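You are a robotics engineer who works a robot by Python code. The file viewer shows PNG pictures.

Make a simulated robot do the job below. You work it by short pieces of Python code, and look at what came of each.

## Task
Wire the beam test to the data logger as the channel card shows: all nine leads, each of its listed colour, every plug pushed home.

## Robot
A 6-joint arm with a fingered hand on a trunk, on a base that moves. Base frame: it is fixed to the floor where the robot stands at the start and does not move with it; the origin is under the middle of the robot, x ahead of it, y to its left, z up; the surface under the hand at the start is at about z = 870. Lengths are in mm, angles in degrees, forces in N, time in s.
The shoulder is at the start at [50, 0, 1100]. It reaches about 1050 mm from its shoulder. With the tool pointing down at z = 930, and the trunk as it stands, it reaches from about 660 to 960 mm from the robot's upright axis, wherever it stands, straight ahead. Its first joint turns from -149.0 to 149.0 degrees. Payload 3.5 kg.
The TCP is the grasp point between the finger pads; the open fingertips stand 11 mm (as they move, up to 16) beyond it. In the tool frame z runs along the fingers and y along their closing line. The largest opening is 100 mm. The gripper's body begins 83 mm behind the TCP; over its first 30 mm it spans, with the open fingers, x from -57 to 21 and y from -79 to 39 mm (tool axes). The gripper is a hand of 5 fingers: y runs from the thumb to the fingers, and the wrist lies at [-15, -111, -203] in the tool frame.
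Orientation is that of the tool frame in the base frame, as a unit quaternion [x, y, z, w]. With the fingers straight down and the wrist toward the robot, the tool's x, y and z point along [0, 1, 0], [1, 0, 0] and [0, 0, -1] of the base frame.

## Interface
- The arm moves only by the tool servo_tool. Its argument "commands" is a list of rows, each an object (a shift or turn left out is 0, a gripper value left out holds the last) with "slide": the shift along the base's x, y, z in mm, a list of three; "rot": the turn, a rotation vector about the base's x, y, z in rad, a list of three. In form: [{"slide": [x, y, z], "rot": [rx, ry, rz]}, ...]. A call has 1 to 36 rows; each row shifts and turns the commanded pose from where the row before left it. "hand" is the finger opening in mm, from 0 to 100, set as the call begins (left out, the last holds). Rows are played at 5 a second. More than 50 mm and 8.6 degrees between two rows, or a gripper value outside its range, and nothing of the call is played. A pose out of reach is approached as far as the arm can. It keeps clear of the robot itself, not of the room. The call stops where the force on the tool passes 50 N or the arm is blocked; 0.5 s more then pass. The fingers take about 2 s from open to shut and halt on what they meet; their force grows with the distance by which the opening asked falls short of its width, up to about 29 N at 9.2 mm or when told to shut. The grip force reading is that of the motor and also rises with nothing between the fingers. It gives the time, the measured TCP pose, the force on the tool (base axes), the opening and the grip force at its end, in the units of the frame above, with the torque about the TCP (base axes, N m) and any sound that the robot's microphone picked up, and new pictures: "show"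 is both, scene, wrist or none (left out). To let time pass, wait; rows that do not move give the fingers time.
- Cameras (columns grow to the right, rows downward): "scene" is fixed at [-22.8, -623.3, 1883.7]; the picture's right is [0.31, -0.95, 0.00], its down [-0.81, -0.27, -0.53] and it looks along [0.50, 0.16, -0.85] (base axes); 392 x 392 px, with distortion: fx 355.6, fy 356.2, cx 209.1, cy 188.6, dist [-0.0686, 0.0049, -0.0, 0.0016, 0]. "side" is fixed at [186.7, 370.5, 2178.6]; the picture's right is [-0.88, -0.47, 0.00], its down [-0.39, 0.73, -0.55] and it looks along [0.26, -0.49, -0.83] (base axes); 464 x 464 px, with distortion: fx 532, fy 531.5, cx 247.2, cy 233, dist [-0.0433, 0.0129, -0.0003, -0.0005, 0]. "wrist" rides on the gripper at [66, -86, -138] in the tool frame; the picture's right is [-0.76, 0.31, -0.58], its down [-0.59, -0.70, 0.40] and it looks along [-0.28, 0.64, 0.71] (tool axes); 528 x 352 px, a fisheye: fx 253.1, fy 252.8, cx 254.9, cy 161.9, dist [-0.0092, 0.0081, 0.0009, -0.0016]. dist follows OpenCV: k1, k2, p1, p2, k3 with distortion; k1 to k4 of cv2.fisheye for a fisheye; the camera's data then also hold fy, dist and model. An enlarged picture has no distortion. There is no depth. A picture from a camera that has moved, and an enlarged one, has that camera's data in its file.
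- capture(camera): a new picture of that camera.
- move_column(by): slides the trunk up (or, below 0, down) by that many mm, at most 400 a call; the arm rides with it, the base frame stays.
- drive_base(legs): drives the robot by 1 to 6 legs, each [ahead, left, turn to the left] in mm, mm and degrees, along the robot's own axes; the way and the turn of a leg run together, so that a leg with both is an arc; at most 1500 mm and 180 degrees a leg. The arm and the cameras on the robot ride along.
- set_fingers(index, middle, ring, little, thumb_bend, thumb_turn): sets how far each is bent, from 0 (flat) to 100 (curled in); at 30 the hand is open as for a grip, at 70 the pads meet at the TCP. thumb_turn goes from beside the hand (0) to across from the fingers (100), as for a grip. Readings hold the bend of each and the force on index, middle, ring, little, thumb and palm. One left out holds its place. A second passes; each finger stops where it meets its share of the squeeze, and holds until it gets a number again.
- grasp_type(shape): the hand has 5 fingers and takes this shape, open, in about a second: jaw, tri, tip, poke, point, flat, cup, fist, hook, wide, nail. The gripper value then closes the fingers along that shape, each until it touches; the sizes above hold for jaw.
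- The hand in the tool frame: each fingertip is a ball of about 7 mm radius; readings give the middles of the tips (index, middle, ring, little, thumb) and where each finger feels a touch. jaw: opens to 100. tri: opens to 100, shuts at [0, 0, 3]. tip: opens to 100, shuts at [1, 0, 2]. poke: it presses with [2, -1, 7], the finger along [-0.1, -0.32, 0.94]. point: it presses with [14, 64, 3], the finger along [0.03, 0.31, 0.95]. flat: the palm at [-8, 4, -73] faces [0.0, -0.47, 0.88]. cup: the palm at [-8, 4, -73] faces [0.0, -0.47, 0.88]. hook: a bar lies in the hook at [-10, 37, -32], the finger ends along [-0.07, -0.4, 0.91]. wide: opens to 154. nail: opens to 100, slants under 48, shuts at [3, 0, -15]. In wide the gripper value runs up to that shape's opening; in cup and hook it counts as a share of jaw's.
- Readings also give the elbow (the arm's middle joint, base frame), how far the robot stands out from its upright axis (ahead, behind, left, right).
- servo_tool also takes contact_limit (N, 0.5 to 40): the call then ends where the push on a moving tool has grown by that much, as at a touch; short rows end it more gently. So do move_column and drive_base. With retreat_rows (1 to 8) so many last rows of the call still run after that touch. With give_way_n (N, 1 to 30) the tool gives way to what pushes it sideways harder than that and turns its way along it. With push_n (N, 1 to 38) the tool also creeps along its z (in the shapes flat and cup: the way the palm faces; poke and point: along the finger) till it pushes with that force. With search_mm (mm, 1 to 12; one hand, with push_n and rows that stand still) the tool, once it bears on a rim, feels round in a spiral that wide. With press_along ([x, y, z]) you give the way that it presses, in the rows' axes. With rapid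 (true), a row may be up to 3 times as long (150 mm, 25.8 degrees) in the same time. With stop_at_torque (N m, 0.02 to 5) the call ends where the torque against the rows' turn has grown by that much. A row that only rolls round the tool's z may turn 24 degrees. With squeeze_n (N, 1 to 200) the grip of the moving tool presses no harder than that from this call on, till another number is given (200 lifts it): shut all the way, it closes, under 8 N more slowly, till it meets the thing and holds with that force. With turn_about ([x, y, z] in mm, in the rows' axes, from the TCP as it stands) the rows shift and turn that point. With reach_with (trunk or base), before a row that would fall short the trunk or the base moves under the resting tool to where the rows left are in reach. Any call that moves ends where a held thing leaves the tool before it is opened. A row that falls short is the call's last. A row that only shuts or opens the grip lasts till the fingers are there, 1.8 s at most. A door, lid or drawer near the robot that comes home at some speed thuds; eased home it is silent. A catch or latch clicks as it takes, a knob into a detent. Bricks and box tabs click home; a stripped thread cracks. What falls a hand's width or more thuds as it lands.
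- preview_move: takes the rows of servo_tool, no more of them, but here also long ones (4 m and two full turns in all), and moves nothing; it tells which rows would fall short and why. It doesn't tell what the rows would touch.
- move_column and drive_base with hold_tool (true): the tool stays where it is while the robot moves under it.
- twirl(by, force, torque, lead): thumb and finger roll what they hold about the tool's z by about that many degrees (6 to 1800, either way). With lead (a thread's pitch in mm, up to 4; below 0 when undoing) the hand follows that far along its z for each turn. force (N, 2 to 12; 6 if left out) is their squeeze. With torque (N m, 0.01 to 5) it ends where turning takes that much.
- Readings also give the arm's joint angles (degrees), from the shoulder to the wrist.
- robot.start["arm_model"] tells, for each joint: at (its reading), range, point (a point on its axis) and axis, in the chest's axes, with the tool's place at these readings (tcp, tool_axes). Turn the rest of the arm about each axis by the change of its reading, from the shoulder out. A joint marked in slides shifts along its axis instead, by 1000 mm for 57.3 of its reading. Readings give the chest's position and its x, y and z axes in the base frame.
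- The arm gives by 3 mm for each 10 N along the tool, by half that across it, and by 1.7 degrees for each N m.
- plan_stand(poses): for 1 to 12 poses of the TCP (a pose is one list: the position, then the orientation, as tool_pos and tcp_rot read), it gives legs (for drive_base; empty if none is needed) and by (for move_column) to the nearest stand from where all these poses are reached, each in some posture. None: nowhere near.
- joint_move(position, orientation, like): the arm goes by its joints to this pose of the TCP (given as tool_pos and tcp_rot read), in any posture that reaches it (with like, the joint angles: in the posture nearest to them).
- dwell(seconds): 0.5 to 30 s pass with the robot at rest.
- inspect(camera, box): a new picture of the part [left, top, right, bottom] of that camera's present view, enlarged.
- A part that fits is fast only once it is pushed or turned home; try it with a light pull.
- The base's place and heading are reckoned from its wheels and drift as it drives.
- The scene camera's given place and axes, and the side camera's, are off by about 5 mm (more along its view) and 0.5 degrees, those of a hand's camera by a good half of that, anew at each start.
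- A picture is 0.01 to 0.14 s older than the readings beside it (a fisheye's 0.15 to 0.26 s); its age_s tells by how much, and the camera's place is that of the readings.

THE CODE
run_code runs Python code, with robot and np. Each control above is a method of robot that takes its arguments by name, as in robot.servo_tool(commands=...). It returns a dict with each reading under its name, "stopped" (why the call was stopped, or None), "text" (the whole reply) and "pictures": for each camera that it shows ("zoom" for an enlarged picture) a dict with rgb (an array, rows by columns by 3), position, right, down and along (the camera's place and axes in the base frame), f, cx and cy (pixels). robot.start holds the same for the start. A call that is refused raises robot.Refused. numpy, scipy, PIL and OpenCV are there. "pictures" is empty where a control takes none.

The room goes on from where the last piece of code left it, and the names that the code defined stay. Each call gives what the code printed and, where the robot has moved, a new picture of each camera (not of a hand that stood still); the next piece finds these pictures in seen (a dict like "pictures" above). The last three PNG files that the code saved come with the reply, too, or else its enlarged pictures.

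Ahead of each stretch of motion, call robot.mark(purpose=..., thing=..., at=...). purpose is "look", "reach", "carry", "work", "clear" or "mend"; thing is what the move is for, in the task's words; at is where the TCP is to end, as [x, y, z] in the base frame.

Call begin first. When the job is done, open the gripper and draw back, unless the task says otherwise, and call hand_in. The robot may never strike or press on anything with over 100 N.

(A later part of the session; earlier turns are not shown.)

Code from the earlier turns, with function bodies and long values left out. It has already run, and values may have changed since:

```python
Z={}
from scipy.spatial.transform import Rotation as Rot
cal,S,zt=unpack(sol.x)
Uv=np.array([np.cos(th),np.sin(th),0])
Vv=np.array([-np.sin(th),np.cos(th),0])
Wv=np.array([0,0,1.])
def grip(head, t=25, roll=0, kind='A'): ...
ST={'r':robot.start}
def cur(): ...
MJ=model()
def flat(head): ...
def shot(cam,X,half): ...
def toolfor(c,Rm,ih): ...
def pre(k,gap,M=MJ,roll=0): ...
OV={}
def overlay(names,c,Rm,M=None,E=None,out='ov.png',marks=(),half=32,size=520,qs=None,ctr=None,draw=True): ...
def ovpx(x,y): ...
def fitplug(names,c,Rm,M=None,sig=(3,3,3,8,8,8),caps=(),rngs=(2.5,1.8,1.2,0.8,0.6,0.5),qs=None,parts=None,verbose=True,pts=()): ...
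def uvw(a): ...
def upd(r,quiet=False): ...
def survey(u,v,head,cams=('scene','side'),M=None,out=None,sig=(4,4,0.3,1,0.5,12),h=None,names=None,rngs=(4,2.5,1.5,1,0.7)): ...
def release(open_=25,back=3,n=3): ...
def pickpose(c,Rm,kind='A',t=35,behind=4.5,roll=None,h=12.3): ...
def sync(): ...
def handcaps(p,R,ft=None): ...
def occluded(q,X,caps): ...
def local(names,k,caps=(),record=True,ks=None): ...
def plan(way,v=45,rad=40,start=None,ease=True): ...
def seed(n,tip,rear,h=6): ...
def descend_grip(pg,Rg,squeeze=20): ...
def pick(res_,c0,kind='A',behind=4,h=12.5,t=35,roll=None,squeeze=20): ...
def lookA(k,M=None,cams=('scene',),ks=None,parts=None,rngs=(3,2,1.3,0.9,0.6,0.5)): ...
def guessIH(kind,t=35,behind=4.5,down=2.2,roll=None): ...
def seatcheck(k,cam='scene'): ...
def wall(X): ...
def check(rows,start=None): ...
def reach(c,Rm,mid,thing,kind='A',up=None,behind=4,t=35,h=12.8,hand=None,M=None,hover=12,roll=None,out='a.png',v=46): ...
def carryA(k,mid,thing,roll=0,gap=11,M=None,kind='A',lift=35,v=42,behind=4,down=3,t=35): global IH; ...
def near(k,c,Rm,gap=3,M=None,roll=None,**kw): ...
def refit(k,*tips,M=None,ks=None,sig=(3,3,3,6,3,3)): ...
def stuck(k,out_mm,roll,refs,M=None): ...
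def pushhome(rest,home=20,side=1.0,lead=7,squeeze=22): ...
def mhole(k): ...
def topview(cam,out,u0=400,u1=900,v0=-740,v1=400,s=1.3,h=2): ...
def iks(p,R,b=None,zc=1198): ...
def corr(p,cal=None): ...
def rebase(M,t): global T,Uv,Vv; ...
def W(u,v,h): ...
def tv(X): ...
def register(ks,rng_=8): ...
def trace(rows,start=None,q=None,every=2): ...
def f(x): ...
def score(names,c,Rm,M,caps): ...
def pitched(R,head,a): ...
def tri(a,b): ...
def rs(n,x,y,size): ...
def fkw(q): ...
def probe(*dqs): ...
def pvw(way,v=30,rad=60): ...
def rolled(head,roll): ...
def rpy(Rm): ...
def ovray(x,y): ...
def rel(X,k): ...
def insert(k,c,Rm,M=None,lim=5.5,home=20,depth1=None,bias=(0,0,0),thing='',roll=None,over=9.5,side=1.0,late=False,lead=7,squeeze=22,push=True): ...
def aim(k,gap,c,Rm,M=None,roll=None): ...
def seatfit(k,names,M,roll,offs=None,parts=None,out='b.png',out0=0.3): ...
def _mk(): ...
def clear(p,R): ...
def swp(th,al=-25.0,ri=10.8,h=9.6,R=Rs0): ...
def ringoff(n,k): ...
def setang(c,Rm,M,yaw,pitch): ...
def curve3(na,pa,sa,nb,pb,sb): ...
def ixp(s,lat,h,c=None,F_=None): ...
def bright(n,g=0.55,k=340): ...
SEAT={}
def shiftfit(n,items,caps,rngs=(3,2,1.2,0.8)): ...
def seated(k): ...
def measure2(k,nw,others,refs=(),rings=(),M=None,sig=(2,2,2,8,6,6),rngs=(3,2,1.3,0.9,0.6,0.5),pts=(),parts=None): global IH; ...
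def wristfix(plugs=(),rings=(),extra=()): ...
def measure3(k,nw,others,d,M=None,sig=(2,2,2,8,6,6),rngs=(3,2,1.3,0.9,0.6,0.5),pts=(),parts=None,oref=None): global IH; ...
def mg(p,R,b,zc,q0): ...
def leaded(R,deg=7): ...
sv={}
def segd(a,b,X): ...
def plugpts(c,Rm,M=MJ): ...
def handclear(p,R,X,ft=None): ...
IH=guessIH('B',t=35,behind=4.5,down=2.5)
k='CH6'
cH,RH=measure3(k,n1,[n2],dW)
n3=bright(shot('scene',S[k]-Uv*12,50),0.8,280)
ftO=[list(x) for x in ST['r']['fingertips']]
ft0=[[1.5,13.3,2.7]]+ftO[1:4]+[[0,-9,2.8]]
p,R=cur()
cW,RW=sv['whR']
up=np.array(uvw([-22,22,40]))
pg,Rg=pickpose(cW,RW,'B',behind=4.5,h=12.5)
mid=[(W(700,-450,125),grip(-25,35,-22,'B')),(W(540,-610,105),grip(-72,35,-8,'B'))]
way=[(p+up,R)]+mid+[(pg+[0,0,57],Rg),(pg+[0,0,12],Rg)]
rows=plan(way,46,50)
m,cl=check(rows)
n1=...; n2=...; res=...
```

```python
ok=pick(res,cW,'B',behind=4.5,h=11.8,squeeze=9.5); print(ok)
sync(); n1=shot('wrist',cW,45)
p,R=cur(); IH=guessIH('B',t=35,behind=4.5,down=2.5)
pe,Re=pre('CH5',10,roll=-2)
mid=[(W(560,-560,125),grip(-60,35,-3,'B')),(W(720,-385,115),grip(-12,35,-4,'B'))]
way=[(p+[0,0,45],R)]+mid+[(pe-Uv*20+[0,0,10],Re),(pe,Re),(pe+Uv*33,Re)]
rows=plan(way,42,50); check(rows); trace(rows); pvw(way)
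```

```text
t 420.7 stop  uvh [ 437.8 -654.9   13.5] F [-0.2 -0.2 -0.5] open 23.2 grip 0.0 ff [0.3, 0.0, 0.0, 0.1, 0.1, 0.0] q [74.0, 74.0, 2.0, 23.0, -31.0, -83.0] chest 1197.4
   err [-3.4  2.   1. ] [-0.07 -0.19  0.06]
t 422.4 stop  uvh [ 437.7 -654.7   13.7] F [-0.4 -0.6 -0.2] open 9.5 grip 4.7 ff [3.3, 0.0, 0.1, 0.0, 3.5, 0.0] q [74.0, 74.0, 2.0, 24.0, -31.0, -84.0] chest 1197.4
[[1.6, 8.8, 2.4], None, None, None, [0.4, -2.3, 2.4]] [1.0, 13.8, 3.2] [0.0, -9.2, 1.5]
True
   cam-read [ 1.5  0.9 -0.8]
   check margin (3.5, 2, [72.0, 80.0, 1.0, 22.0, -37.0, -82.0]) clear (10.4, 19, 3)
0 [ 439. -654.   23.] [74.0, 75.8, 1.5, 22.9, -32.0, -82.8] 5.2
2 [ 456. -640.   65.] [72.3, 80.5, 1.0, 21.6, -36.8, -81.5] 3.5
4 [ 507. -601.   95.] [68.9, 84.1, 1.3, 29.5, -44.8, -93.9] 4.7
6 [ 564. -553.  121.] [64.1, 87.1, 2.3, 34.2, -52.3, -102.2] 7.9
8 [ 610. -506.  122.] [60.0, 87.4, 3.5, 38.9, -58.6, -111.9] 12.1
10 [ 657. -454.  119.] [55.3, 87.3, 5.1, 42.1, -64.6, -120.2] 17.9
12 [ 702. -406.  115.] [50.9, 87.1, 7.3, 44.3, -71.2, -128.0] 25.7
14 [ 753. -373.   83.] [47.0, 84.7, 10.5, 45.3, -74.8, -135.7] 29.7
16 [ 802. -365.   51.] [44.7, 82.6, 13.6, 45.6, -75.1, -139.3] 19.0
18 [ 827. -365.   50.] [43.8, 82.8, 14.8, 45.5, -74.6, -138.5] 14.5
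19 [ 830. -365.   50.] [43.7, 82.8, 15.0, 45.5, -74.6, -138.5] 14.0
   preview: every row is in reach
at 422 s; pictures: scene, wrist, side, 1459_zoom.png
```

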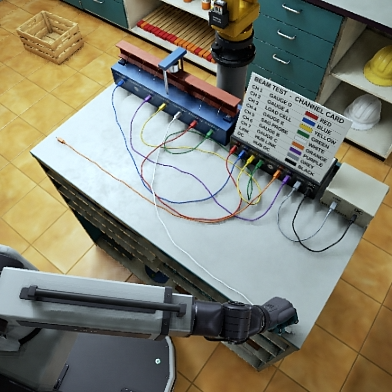

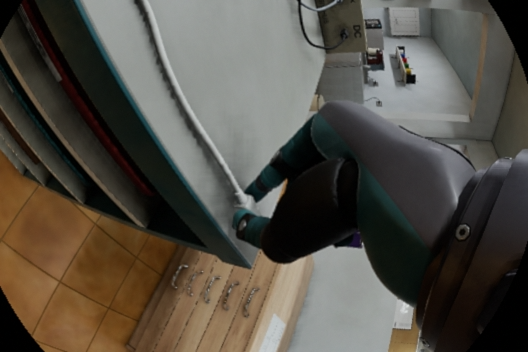

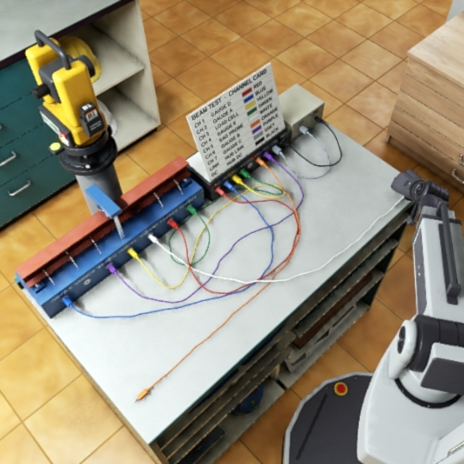

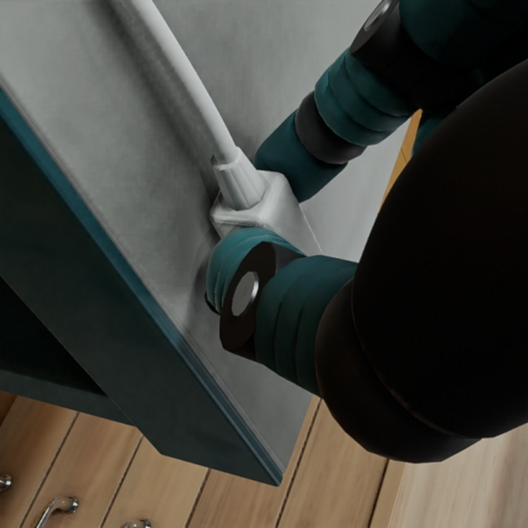

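```python
n1b=bright(n1,0.8,280)
p,R=cur(); caps=handcaps(p,R)
ns=[n1b,shot('scene',cW,50),shot('side',cW,50)]
c2,R2,_=fitplug(ns[:1],res[0]-Uv*1.5,res[1],M=MJ,sig=(3,3,0.5,2,1,4),caps=caps,rngs=(2.5,1.8,1.2,0.8,0.6))
print(tv(c2),rpy(R2)); ft=np.array(ST['r']['fingertips'])
for i in (0,4): print((R2.T@(p+R@ft[i]-c2)).round(1))
overlay(ns,c2,R2,MJ,out='b.png',half=32,size=600)
```

```text
fit [65] med 0.24 dx [ 1.45  2.15 -0.11] [-1.5  0.  -0.8]
[ 442.38 -662.97    5.5 ] [-91.5  -0.2  -1.3]
[-8.3 10.2  3.7]
[ -8.1 -12.8   6.3]
at 422 s; pictures: b.png
```

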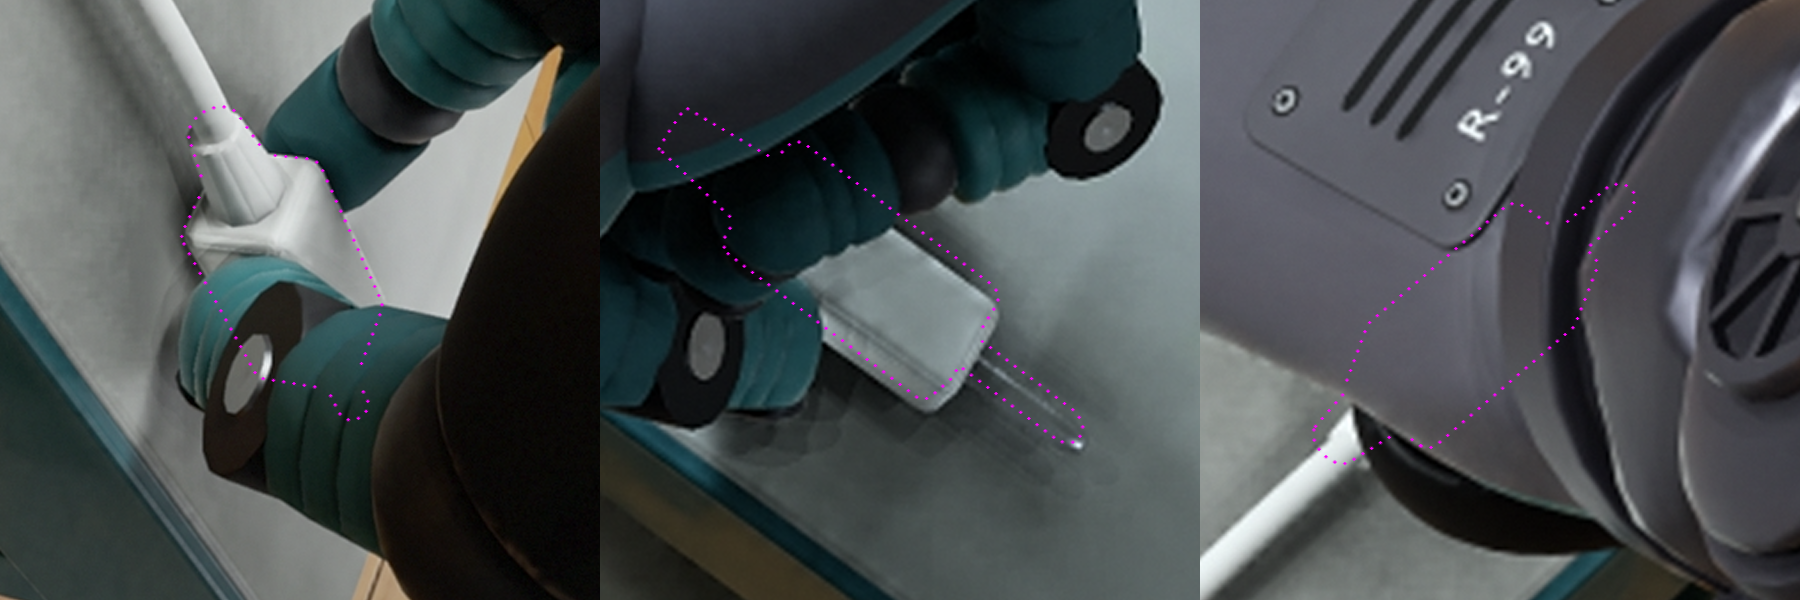

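```python
p,R=cur(); robot.mark(purpose='mend',thing='white lead, loose plug',at=(p+uvw([1,-3,-2.5])).tolist())
r=upd(robot.servo_tool(commands=[{'slide':[0,0,0]},{'slide':uvw([0.5,-1.2,-0.8])},{'slide':uvw([0.5,-1.2,-0.9])},{'slide':uvw([0,-0.5,-0.7])}],hand=17,contact_limit=2.5))
r=upd(robot.servo_tool(commands=[{'slide':[0,0,0]}],hand=0,squeeze_n=11))
ff=r['finger forces']
if min(ff[0],ff[4])<2.5: r=upd(robot.servo_tool(commands=[{'slide':[0,0,0]}]*2))
print(r['touch'],r['fingertips'][0],r['fingertips'][4]); sync()
n1b=bright(shot('wrist',cW,45),0.8,280); p,R=cur(); caps=handcaps(p,R)
c2,R2,_=fitplug([n1b],c2,R2,M=MJ,sig=(3,3,0.5,2,1,4),caps=caps,rngs=(2.5,1.8,1.2,0.8,0.6))
print(tv(c2),rpy(R2)); ft=np.array(ST['r']['fingertips'])
for i in (0,4): print((R2.T@(p+R@ft[i]-c2)).round(1))
overlay([n1b,shot('scene',cW,50)],c2,R2,MJ,out='b.png',half=32,size=600)
```

```text
t 424.3 stop stopped in row 4: the force on the tool changed by as much a uvh [ 439.4 -654.6   10.8] F [0.8 0.5 1.3] open 17.7 grip 0.2 ff [0.7, 0.0, 0.0, 0.1, 0.1, 0.0] q [74.0, 74.0, 2.0, 24.0, -31.0, -84.0] chest 1197.3
t 426.0 stop  uvh [ 441.3 -656.    11.9] F [-0.4  0.9  0.4] open 7.7 grip 10.7 ff [10.6, 0.0, 0.1, 0.0, 10.7, 0.0] q [74.0, 74.0, 2.0, 24.0, -31.0, -83.0] chest 1197.4
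[[1.1, 6.7, 2.8], None, None, None, [-0.1, -5.1, 2.8]] [0.9, 11.2, 3.1] [-0.2, -10.5, 1.9]
   cam-read [-1.8  0.7  0.2]
  fit [60] med 0.32 dx [ 0.24 -0.72 -0.43] [-1.7  0.2  1.7]
[ 441.65 -663.18    5.09] [-89.8  -0.5  -3. ]
[-6.7  8.7  3.8]
[ -6.8 -13.    5.3]
at 426 s; pictures: scene, wrist, side, b.png
```

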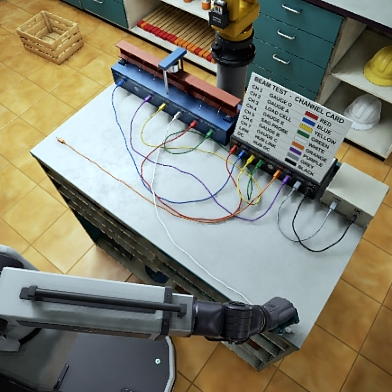

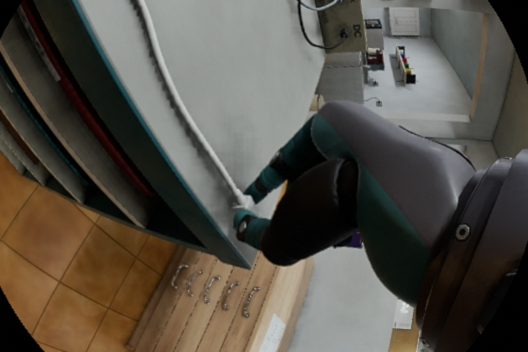

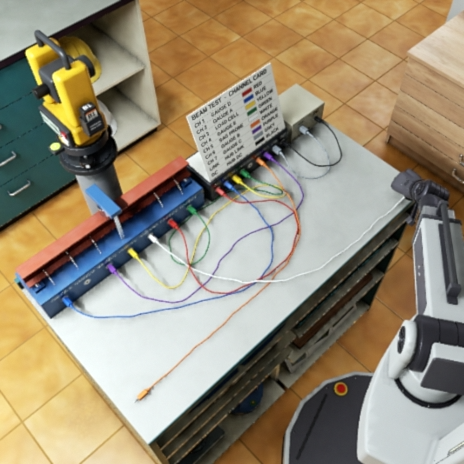

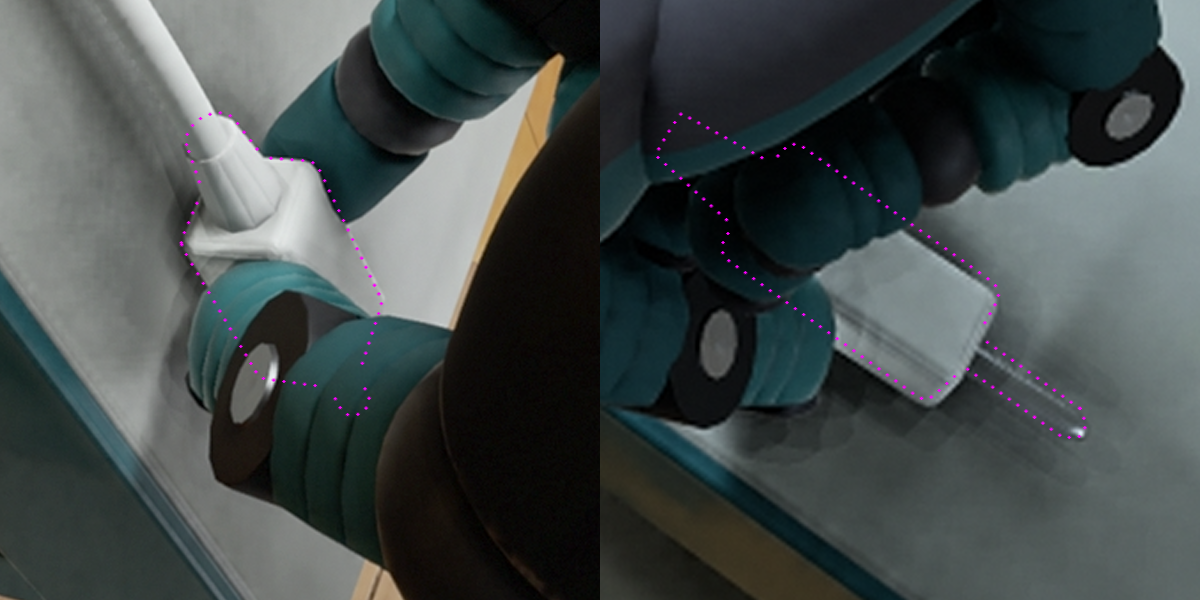

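```python
r=carryA('CH5',mid,'white lead, plug to CH 5',roll=-2,kind='B',lift=45,behind=6.3,down=3.5,gap=10)
```

```text
check margin (3.7, 2, [72.0, 80.0, 1.0, 22.0, -37.0, -82.0]) clear (18.2, 19, 3)
t 430.2 stop  uvh [ 797.2 -365.1   52.5] F [-0.4 -0.8 -0.1] open 7.7 grip 11.3 ff [11.0, 0.0, 0.0, 0.1, 11.1, 0.0] q [45.0, 83.0, 13.0, 45.0, -75.0, -139.0] chest 1198.3
   err [ 2.3 -2.2  1.5] [-0.32  0.02  0.18]
[[0.8, 7.5, 3.0], None, None, None, [1.4, -5.0, 1.9]] [1.0, 12.3, 2.9] [0.8, -10.2, 2.0]
   cam-read [-0.4  0.   1.6]
at 430 s; pictures: scene, wrist, side
```

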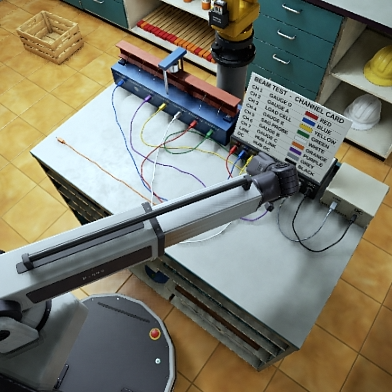

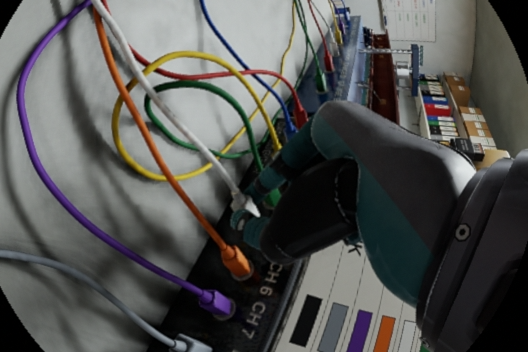

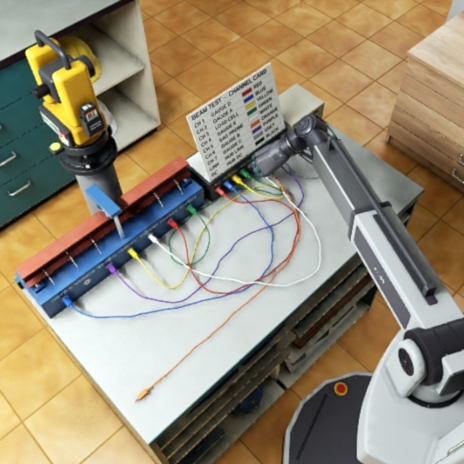

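```python
sync(); k='CH5'
dW=wristfix(['CH7','CH6'],[])
n2=bright(shot('side',S[k]-Uv*15,45),0.75,300); n3=bright(shot('scene',S[k]-Uv*15,55),0.75,300); n1=bright(shot('wrist',S[k]-Uv*24,45),0.8,280)
overlay([n1,n2,n3],cur()[0]+cur()[1]@IH[0],cur()[1]@IH[1],MJ,out='c.png',marks=[S[k]],ctr=S[k]-Uv*22,half=36,size=620)
```

```text
cam-read [-0.4  0.   1.6]
  shift wr396b [ 0.23 -0.95] 104 0.56
  shift wr397b [ 0.44 -1.48] 92 0.54
  wrist offset [ 1.83 -0.76 -0.8 ] res [ 0.05 -0.13 -0.06  0.17]
at 430 s; pictures: c.png
```

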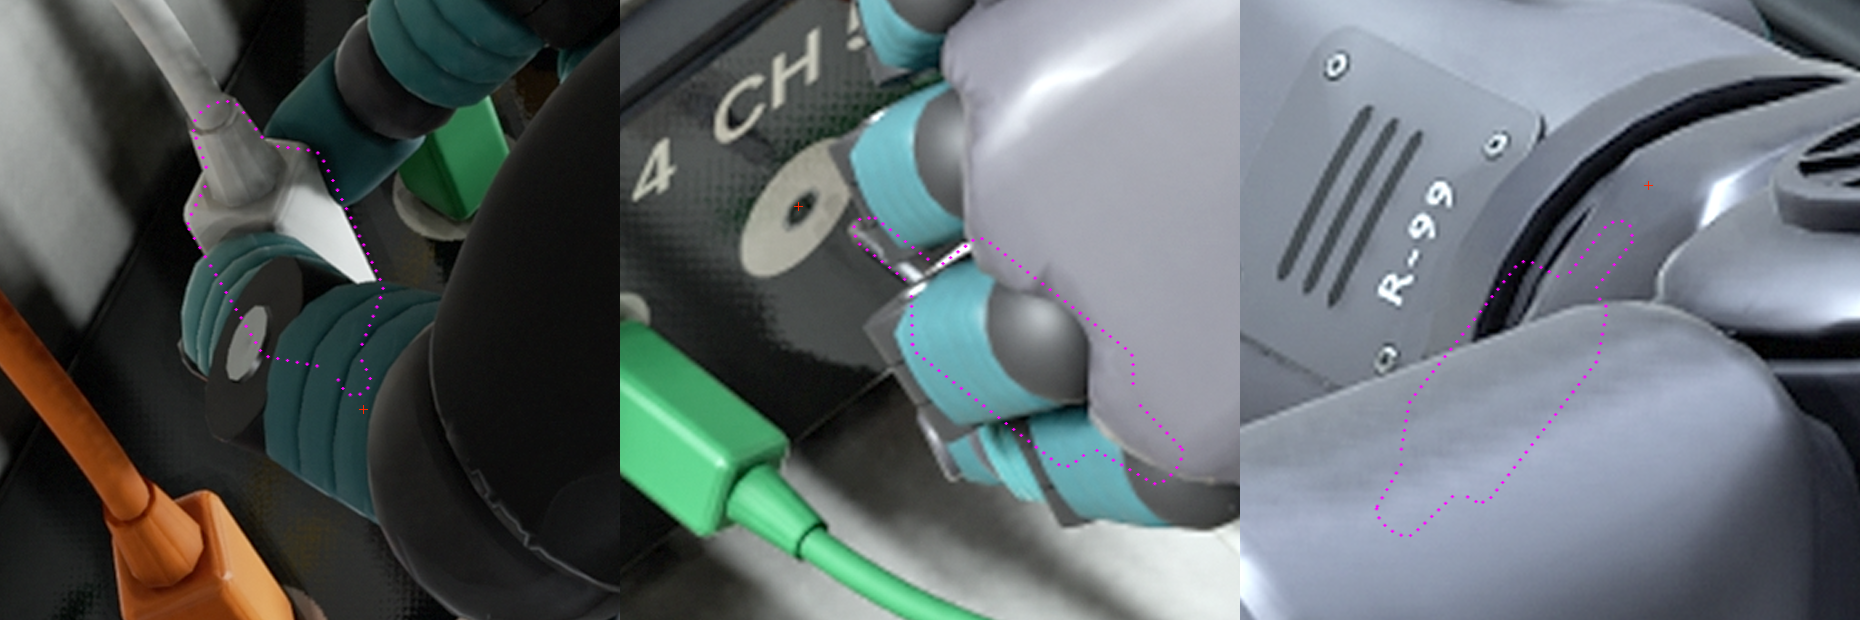

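```python
n2=bright(shot('side',S[k]-Uv*8,30),0.7,280)
qs=local([n2],k,record=False)
p,R=cur()
overlay([n2],p+R@IH[0],R@IH[1],MJ,out='c.png',qs=qs,marks=[S[k]],ctr=S[k]-Uv*9,half=15,size=900,draw=False)
```

```text
ring si401b CH5 [0.16 0.08] dr 0.33 59 0.09
at 430 s; pictures: c.png
```

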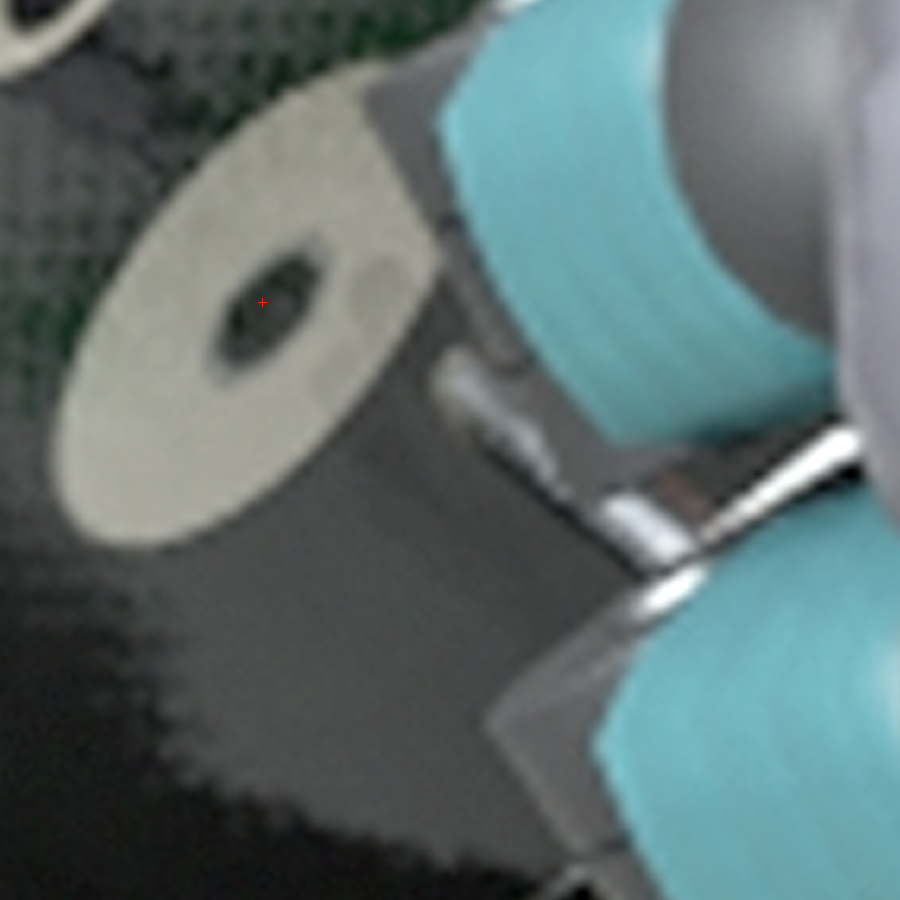

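```python
pt_=ovpx(455,367)
cH,RH=measure3(k,n1,[n2],dW,pts=[(pt_,[27,0,0],0.2)],parts={n2:(1,)},rngs=(2.2,1.5,1.0,0.7,0.5))
overlay(OV['names'],cH,RH,MJ,out='c.png',qs={n:OV[n][1] for n in OV['names']},marks=[S[k]],ctr=cH+RH[:,0]*8,half=24,size=850)
# green as a third check on the wrist camera
M_,c_,R_=seated('CH4'); q=OV[n1][1]
nG=bright(shot('wrist',S['CH4']-Uv*8,25),0.7,300); qG=corr(Z[nG]); qG['position']=qG['position']+dW
overlay([nG],c_,R_,MJ,out='a.png',qs={nG:qG},marks=[S['CH4']+9.3*(np.cos(t)*Vv+np.sin(t)*Wv) for t in np.linspace(0,6.28,24)],ctr=S['CH4']-Uv*8,half=22,size=700)
```

```text
ring si401b CH5 [0.16 0.08] dr 0.33 59 0.09
  fit [69, 11] med 0.19 dx [-0.33  0.57 -0.96] [ 0.9  0.2 -0.7]
tip - socket [-7.06 -2.02  0.94] yaw/pitch/roll [-0.6 -0.2 -1.4] in hand [-1.5  1.9  9.5]
at 430 s; pictures: b.png, c.png, a.png
```

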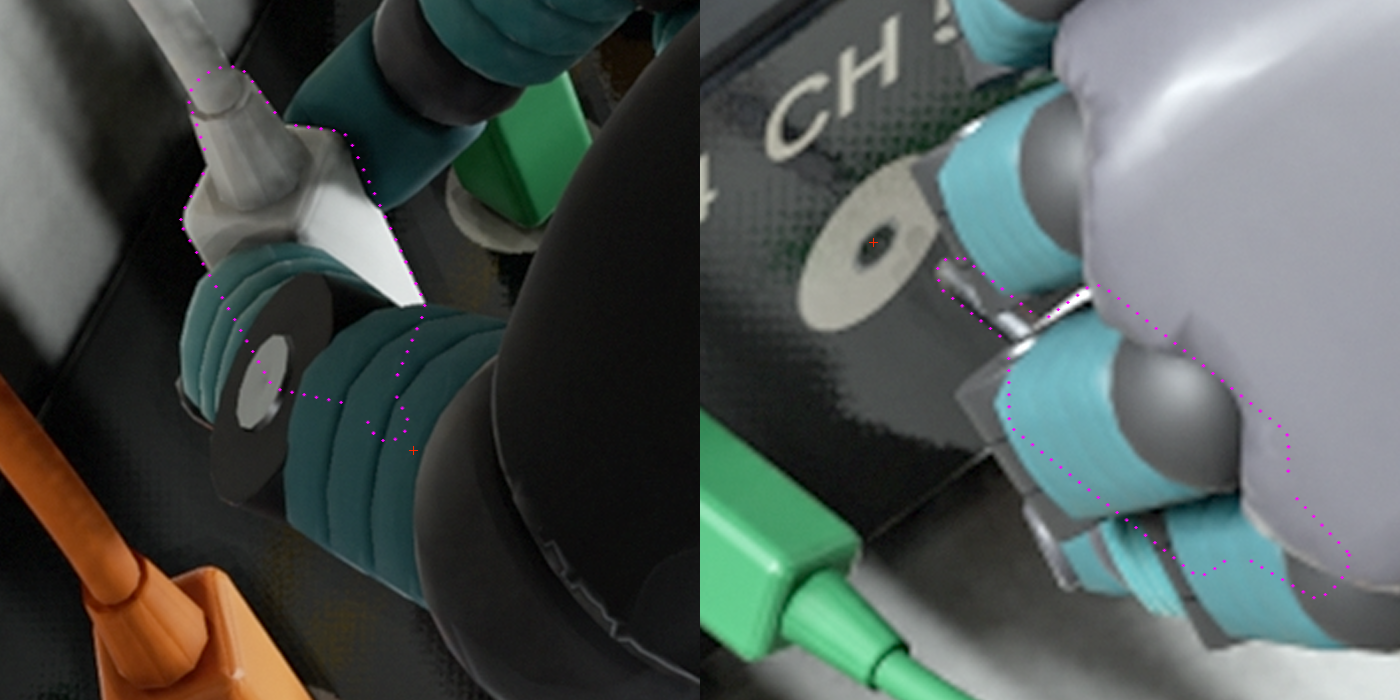

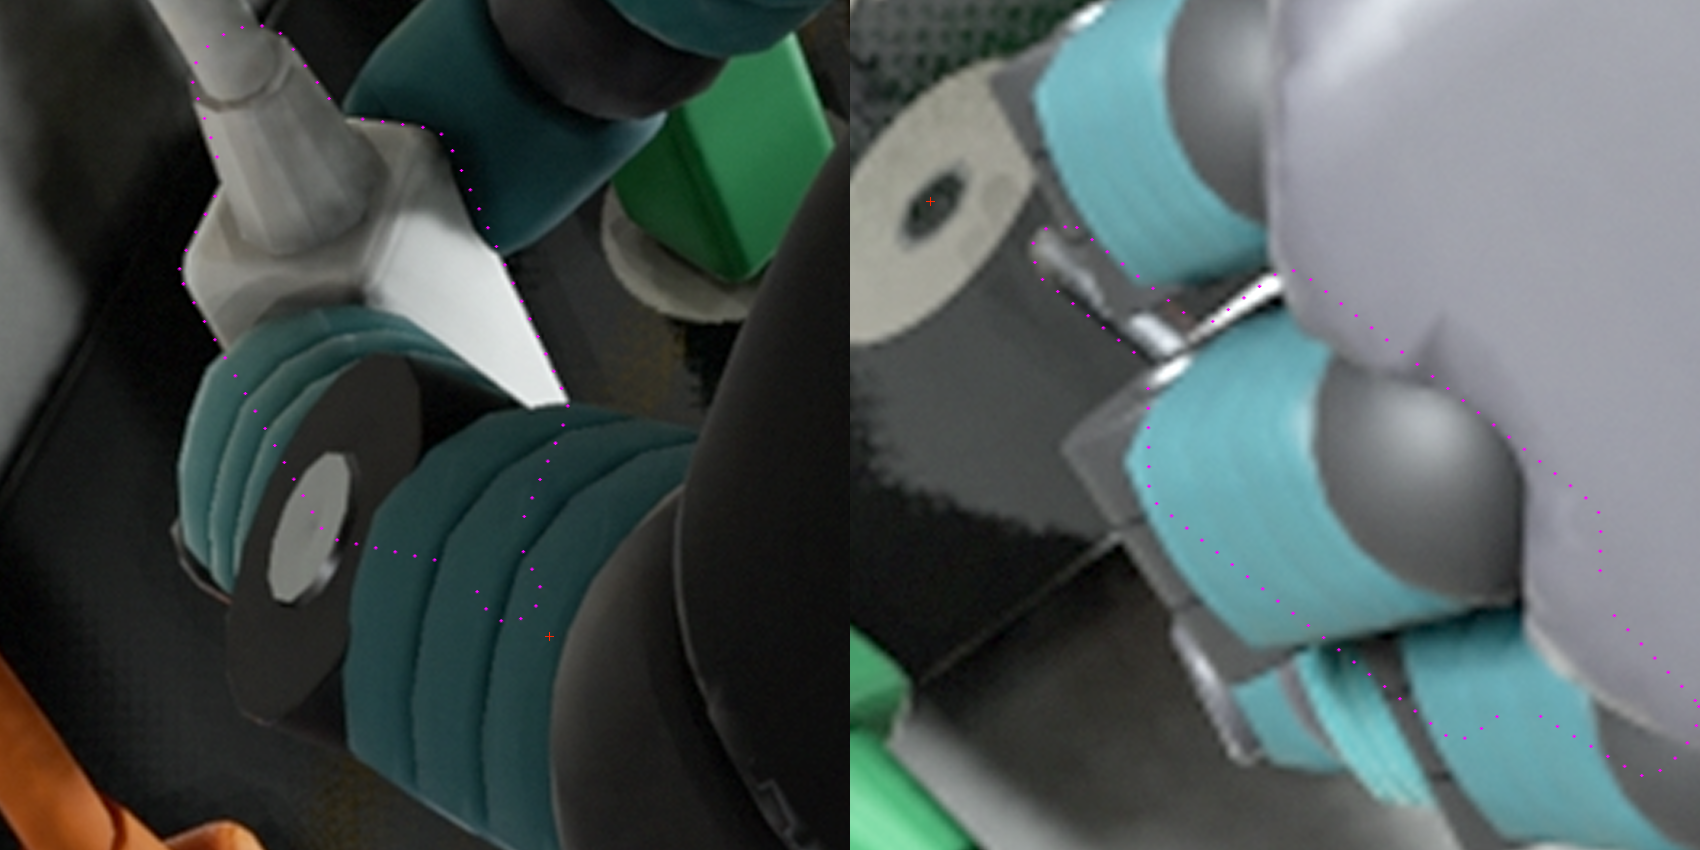

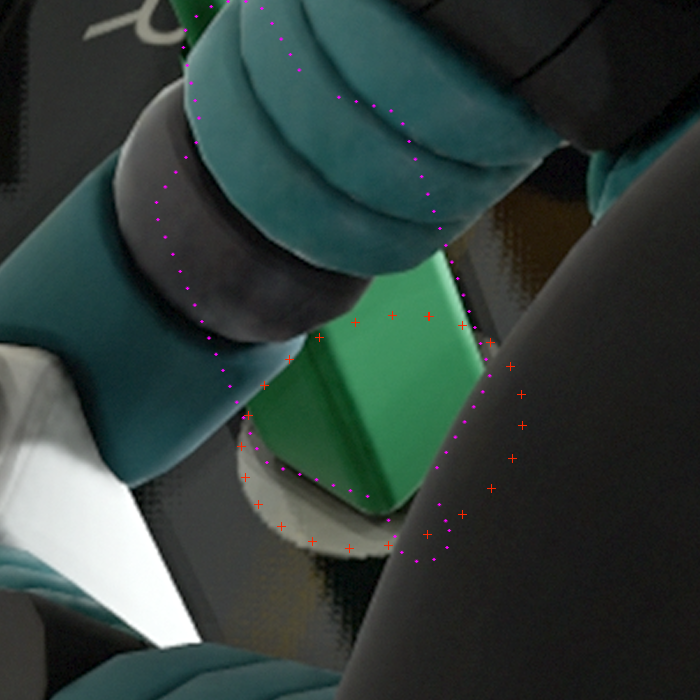

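```python
r=insert('CH5',cH,RH,over=9,side=0,lead=0,lim=6,home=18,roll=(0,0,-7.5),thing='white lead, plug into CH 5')
sync()
n1=bright(shot('wrist',S[k]-Uv*14,40),0.7,300); n2=bright(shot('side',S[k]-Uv*12,50),0.8,280)
overlay([n1,n2],S[k]-Uv*13.5,rolled(0,-7.5),MJ,out='c.png',marks=[S[k]],ctr=S[k]-Uv*14,half=38,size=750)
print(r['touch'])
```

```text
t 432.3 stop  uvh [ 811.1 -361.9   50.3] F [-4.2  0.6  0.1] open 7.8 grip 10.6 ff [11.8, 0.0, 0.0, 0.0, 11.8, 0.1] q [43.0, 83.0, 13.0, 40.0, -72.0, -139.0] chest 1198.3
[1.0, 12.3, 2.9] [2.3, -9.4, 2.1]
t 434.0 stop  uvh [ 817.9 -360.4   52.2] F [-20.   -1.8   1.6] open 8.7 grip 21.7 ff [20.2, 0.0, 0.0, 0.0, 25.0, 0.0] q [42.0, 83.0, 14.0, 40.0, -73.0, -138.0] chest 1198.5
[1.0, 12.3, 2.9] [6.8, -6.4, 1.4] [0.01, 0.09, 0.15]
   cam-read [ 0.9 -0.4  0.3]
[[0.9, 8.7, 2.3], None, None, None, [6.5, -2.5, 1.1]]
at 434 s; pictures: scene, wrist, side, c.png
```

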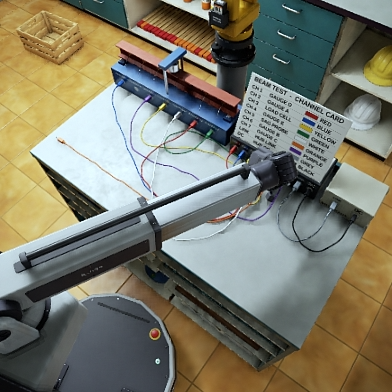

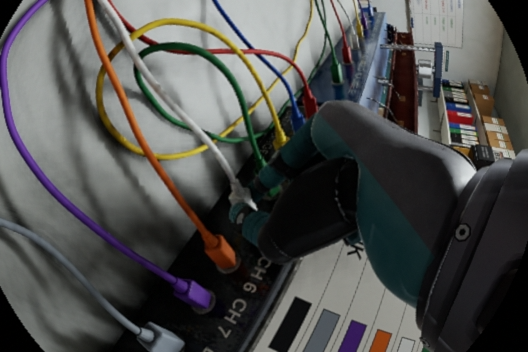

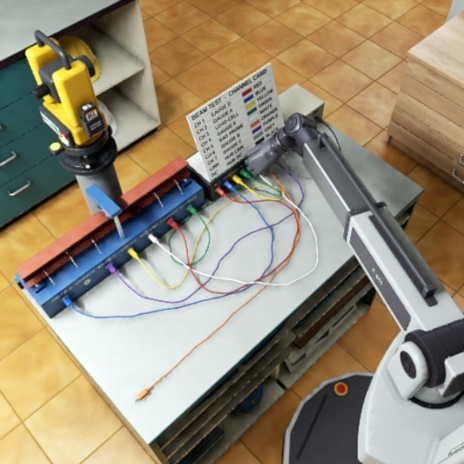

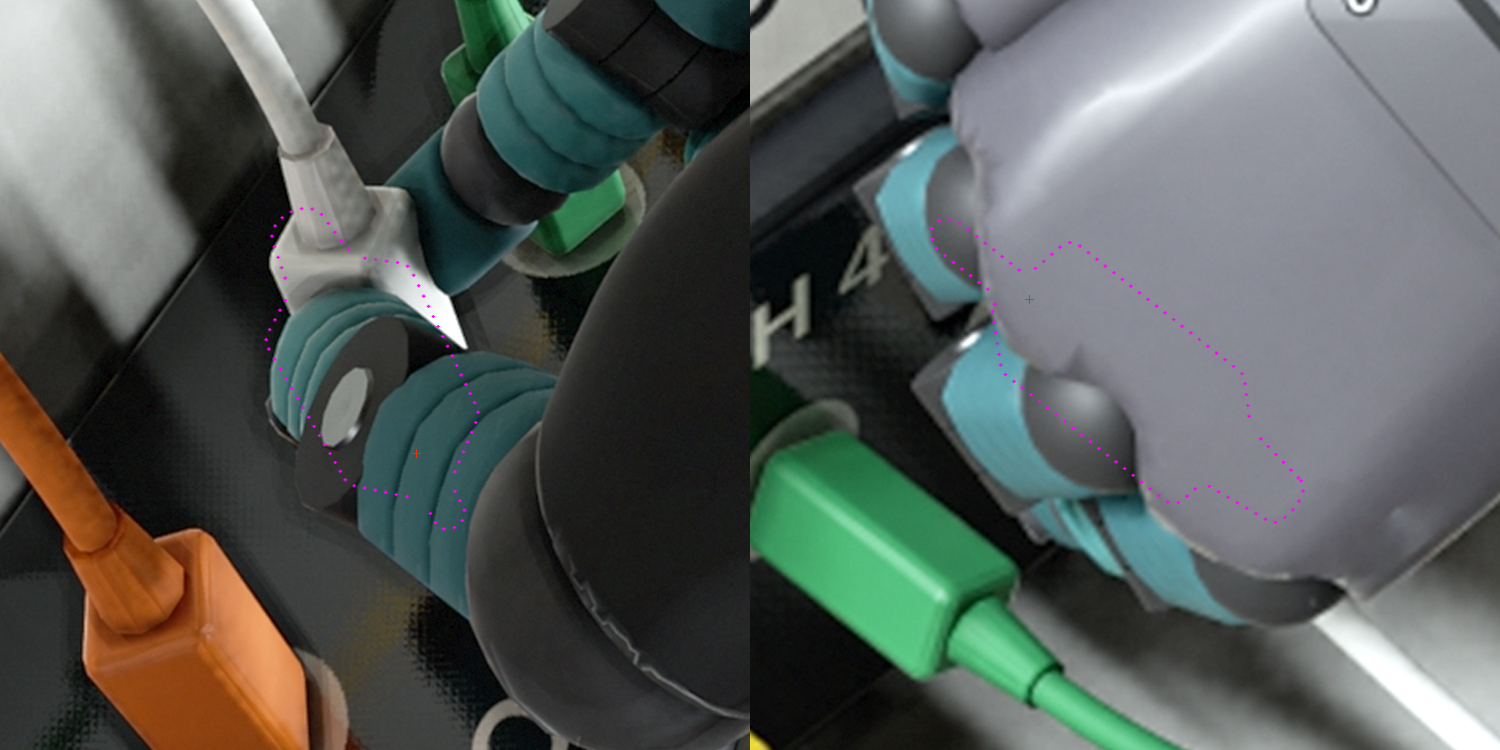

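```python
dW=wristfix(['CH7','CH6'],[])
n1=bright(shot('wrist',S[k]-Uv*24,40),0.7,300)
p,R=cur(); caps=handcaps(p+dW,R); q=corr(Z[n1]); q['position']=q['position']+dW
c2,R2,_=fitplug([n1],p+dW+R@IH[0],R@IH[1],M=MJ,sig=(2.5,2,2,8,6,6),caps=caps,qs={n1:q},rngs=(2.5,1.8,1.2,0.8,0.6,0.5))
s_=((S[k]-c2)@Uv)/(R2[:,0]@Uv)
print(rel(c2,k),rpy(R2),'at face',rel(c2+R2[:,0]*s_,k),'tip',rel(c2+R2[:,0]*27,k))
ft=np.array(ST['r']['fingertips'])
for i in (0,4): print((R2.T@(p+dW+R@ft[i]-c2)).round(1))
overlay([n1],c2,R2,MJ,out='b.png',qs={n1:q},marks=[S[k]],ctr=S[k]-Uv*20,half=26,size=900)
print(handclear(p+dW,R,plugpts(*seated('CH4')[1:])),handclear(p+dW,R,plugpts(*seated('CH6')[1:])))
```

```text
  shift wr405b [ 1.29 -0.83] 113 0.89
  shift wr406b [ 1.21 -0.8 ] 114 0.99
  wrist offset [-0.1  -1.19 -0.68] res [-0.02 -0.02  0.    0.03]
  fit [24] med 0.3 dx [ 0.58 -0.22  0.28] [ 1.3 -0.2  5. ]
[-13.5    1.23  -0.33] [ 5.2 -0.9 -6. ] at face [-0.    2.45 -0.54] tip [13.39  3.66 -0.74]
[-5.5 11.4  2.7]
[-12.5  -6.9   2.3]
[2.4, 1.6, 12.1, 26.1, 37.4, 38.9, 55.8, 53.2, 53.5, 22.1, 22.1, 65.1] [31.5, 39.4, 56.9, 7.7, 6.0, 7.5, 30.7, 82.1, 81.8, 61.1, 61.1, 79.8]
at 434 s; pictures: b.png
```

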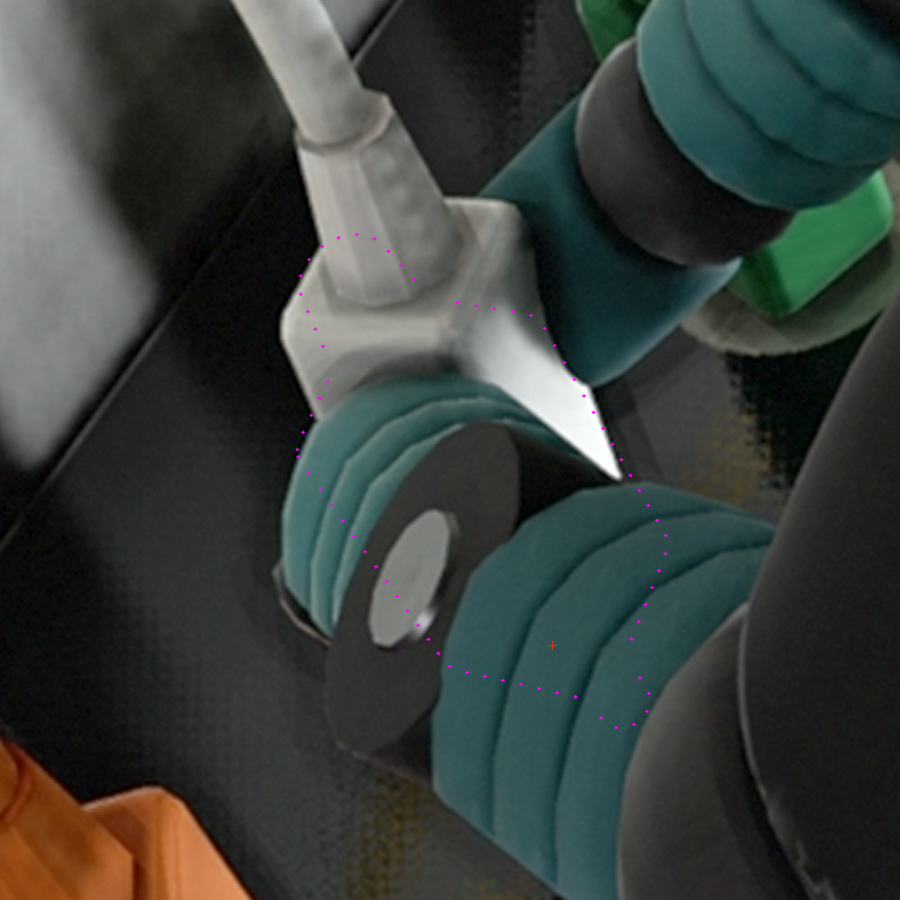

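```python
best=[]
for dep in (20,22,24,26):
  for yw in (0,-5):
    Rm0=flat(yw)@Rot.from_euler('x',-7,degrees=True).as_matrix()
    c2,R2,_=fitplug([n1],S[k]-Rm0[:,0]*dep,Rm0,M=MJ,sig=(2.5,1.5,1.5,8,5,5),caps=caps,qs={n1:q},rngs=(2.0,1.5,1.1,0.8,0.6,0.5))
    s_=((S[k]-c2)@Uv)/(R2[:,0]@Uv)
    print(dep,yw,rel(c2,k),rpy(R2),'at face',rel(c2+R2[:,0]*s_,k),'tip',rel(c2+R2[:,0]*27,k)); best.append((c2,R2))
c2,R2=best[3]
for i in (0,4): print((R2.T@(p+dW+R@ft[i]-c2)).round(1))
overlay([n1],c2,R2,MJ,out='b.png',qs={n1:q},marks=[S[k]],ctr=S[k]-Uv*20,half=26,size=900); mhole(k)
```

```text
fit [33] med 0.37 dx [-0.8   0.5   0.24] [-1.6  2.1  3.9]
20 0 [-20.8    0.53   0.18] [ 3.6 -2.6 -8.5] at face [-0.    1.82 -0.77] tip [ 6.12  2.2  -1.05]
  fit [54] med 0.22 dx [ 0.21  0.61 -0.73] [-5.5 -0.9 -1.3]
20 -5 [-19.67   2.24  -0.8 ] [ -6.1   1.1 -12.5] at face [ 0.    0.13 -0.4 ] tip [ 7.17 -0.63 -0.26]
  fit [34] med 0.39 dx [0.62 0.16 0.56] [-3.1  1.6  4.1]
22 0 [-21.38   0.23   0.53] [  3.8  -2.2 -10. ] at face [ 0.    1.66 -0.29] tip [ 5.54  2.04 -0.51]
  fit [56] med 0.19 dx [ 1.81  0.33 -0.46] [-5.6 -0.6 -0.9]
22 -5 [-20.08   2.03  -0.5 ] [ -5.8   0.7 -12.5] at face [ 0.   -0.01 -0.24] tip [ 6.77 -0.7  -0.16]
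  fit [34] med 0.39 dx [0.29 0.28 0.69] [ 1.8 -0.4 -0.5]
24 0 [-23.71   0.36   0.65] [-0.5  0.4 -5.2] at face [-0.    0.15  0.82] tip [3.29 0.12 0.85]
  fit [56] med 0.17 dx [ 3.35 -0.05 -0.12] [-5.5 -0.4 -0.8]
24 -5 [-20.57   1.73  -0.11] [ -5.7   0.5 -12.5] at face [-0.   -0.31  0.08] tip [ 6.29 -0.93  0.14]
  fit [33] med 0.41 dx [ 1.67 -0.05  0.97] [1.5 0.5 0.4]
26 0 [-24.33   0.07   0.97] [ 0.4 -0.6 -5.5] at face [0.   0.23 0.73] tip [2.67 0.25 0.71]
  fit [55] med 0.16 dx [ 4.82 -0.51  0.24] [-5.6 -0.1 -0.5]
26 -5 [-21.14   1.37   0.3 ] [ -5.4   0.1 -12.6] at face [ 0.   -0.65  0.35] tip [ 5.74 -1.19  0.37]
[-1.   9.6  4. ]
[-4.3 -9.6  1.4]
   F [-20.   -1.8   1.6] M at hole [ -1. -10. 246.]
at 434 s; pictures: b.png
```

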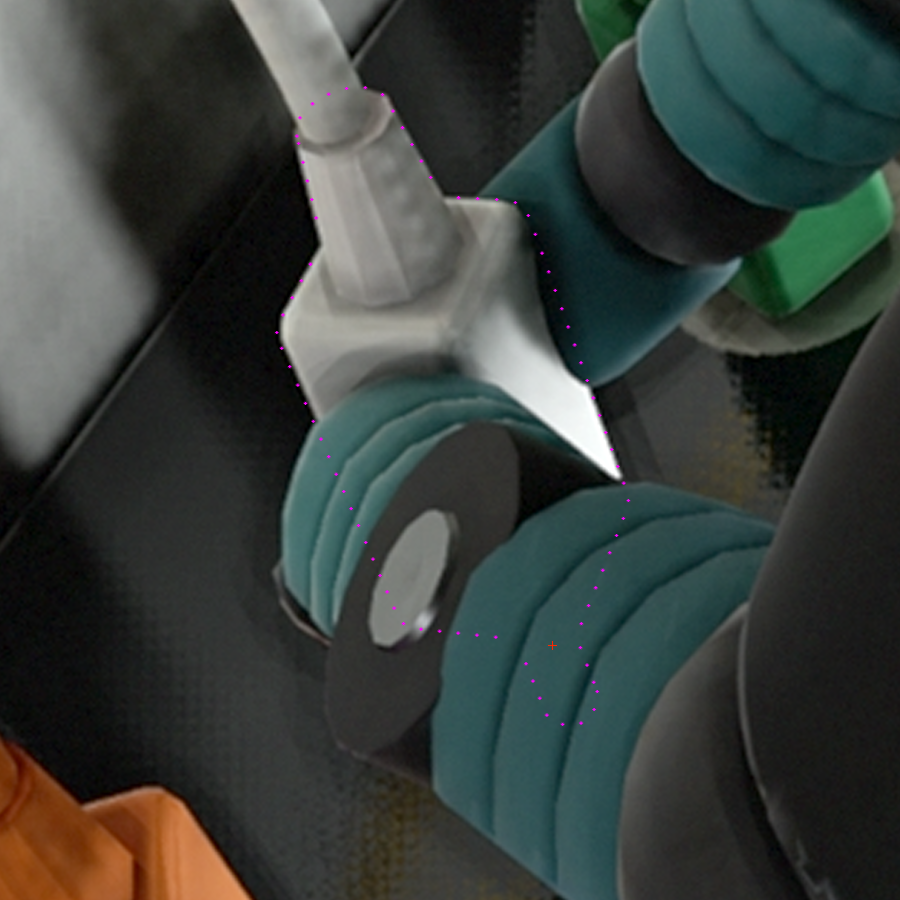

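```python
p,R=cur(); robot.mark(purpose='work',thing='white lead, plug into CH 5',at=(p+Uv*7-Vv*3).tolist())
rows=[{'slide':uvw([0,-1.7,0])},{'slide':uvw([0.3,-1.7,0])},{'slide':uvw([1.0,-0.8,0])},{'slide':uvw([1.5,0,0])},{'slide':uvw([1.5,0,0])}]
r=upd(robot.servo_tool(commands=rows,contact_limit=9)); print(r['fingertips'][0],r['fingertips'][4],r['moment'],r['touch'])
sync(); mhole(k)
dW=wristfix(['CH7','CH6'],[])
n1=bright(shot('wrist',S[k]-Uv*20,40),0.7,300); q=corr(Z[n1]); q['position']=q['position']+dW
overlay([n1],S[k]-Uv*13.5,rolled(0,-12),MJ,out='c.png',qs={n1:q},marks=[S[k]],ctr=S[k]-Uv*16,half=34,size=900)
```

```text
t 435.5 stop  uvh [ 826.1 -363.4   51.4] F [-16.    2.9   5.1] open 9.1 grip 22.2 ff [22.9, 0.1, 0.1, 0.0, 22.4, 0.1] q [42.0, 83.0, 14.0, 40.0, -73.0, -139.0] chest 1197.8
  >> heard: snap
[1.0, 12.3, 2.9] [7.7, -7.4, 0.8] [0.05, 0.06, 0.15] [[1.1, 9.1, 2.9], None, None, None, [8.0, -3.0, -0.3]]
   cam-read [-1.4  1.1  1.8]
   F [-16.    2.9   5.1] M at hole [ 8. 62. 90.]
  shift wr408b [ 0.87 -1.57] 115 0.98
  shift wr409b [ 0.87 -1.67] 118 0.85
  wrist offset [ 0.85 -1.51 -0.44] res [ 0.   -0.05 -0.02  0.08]
at 436 s; pictures: scene, wrist, side, c.png
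```

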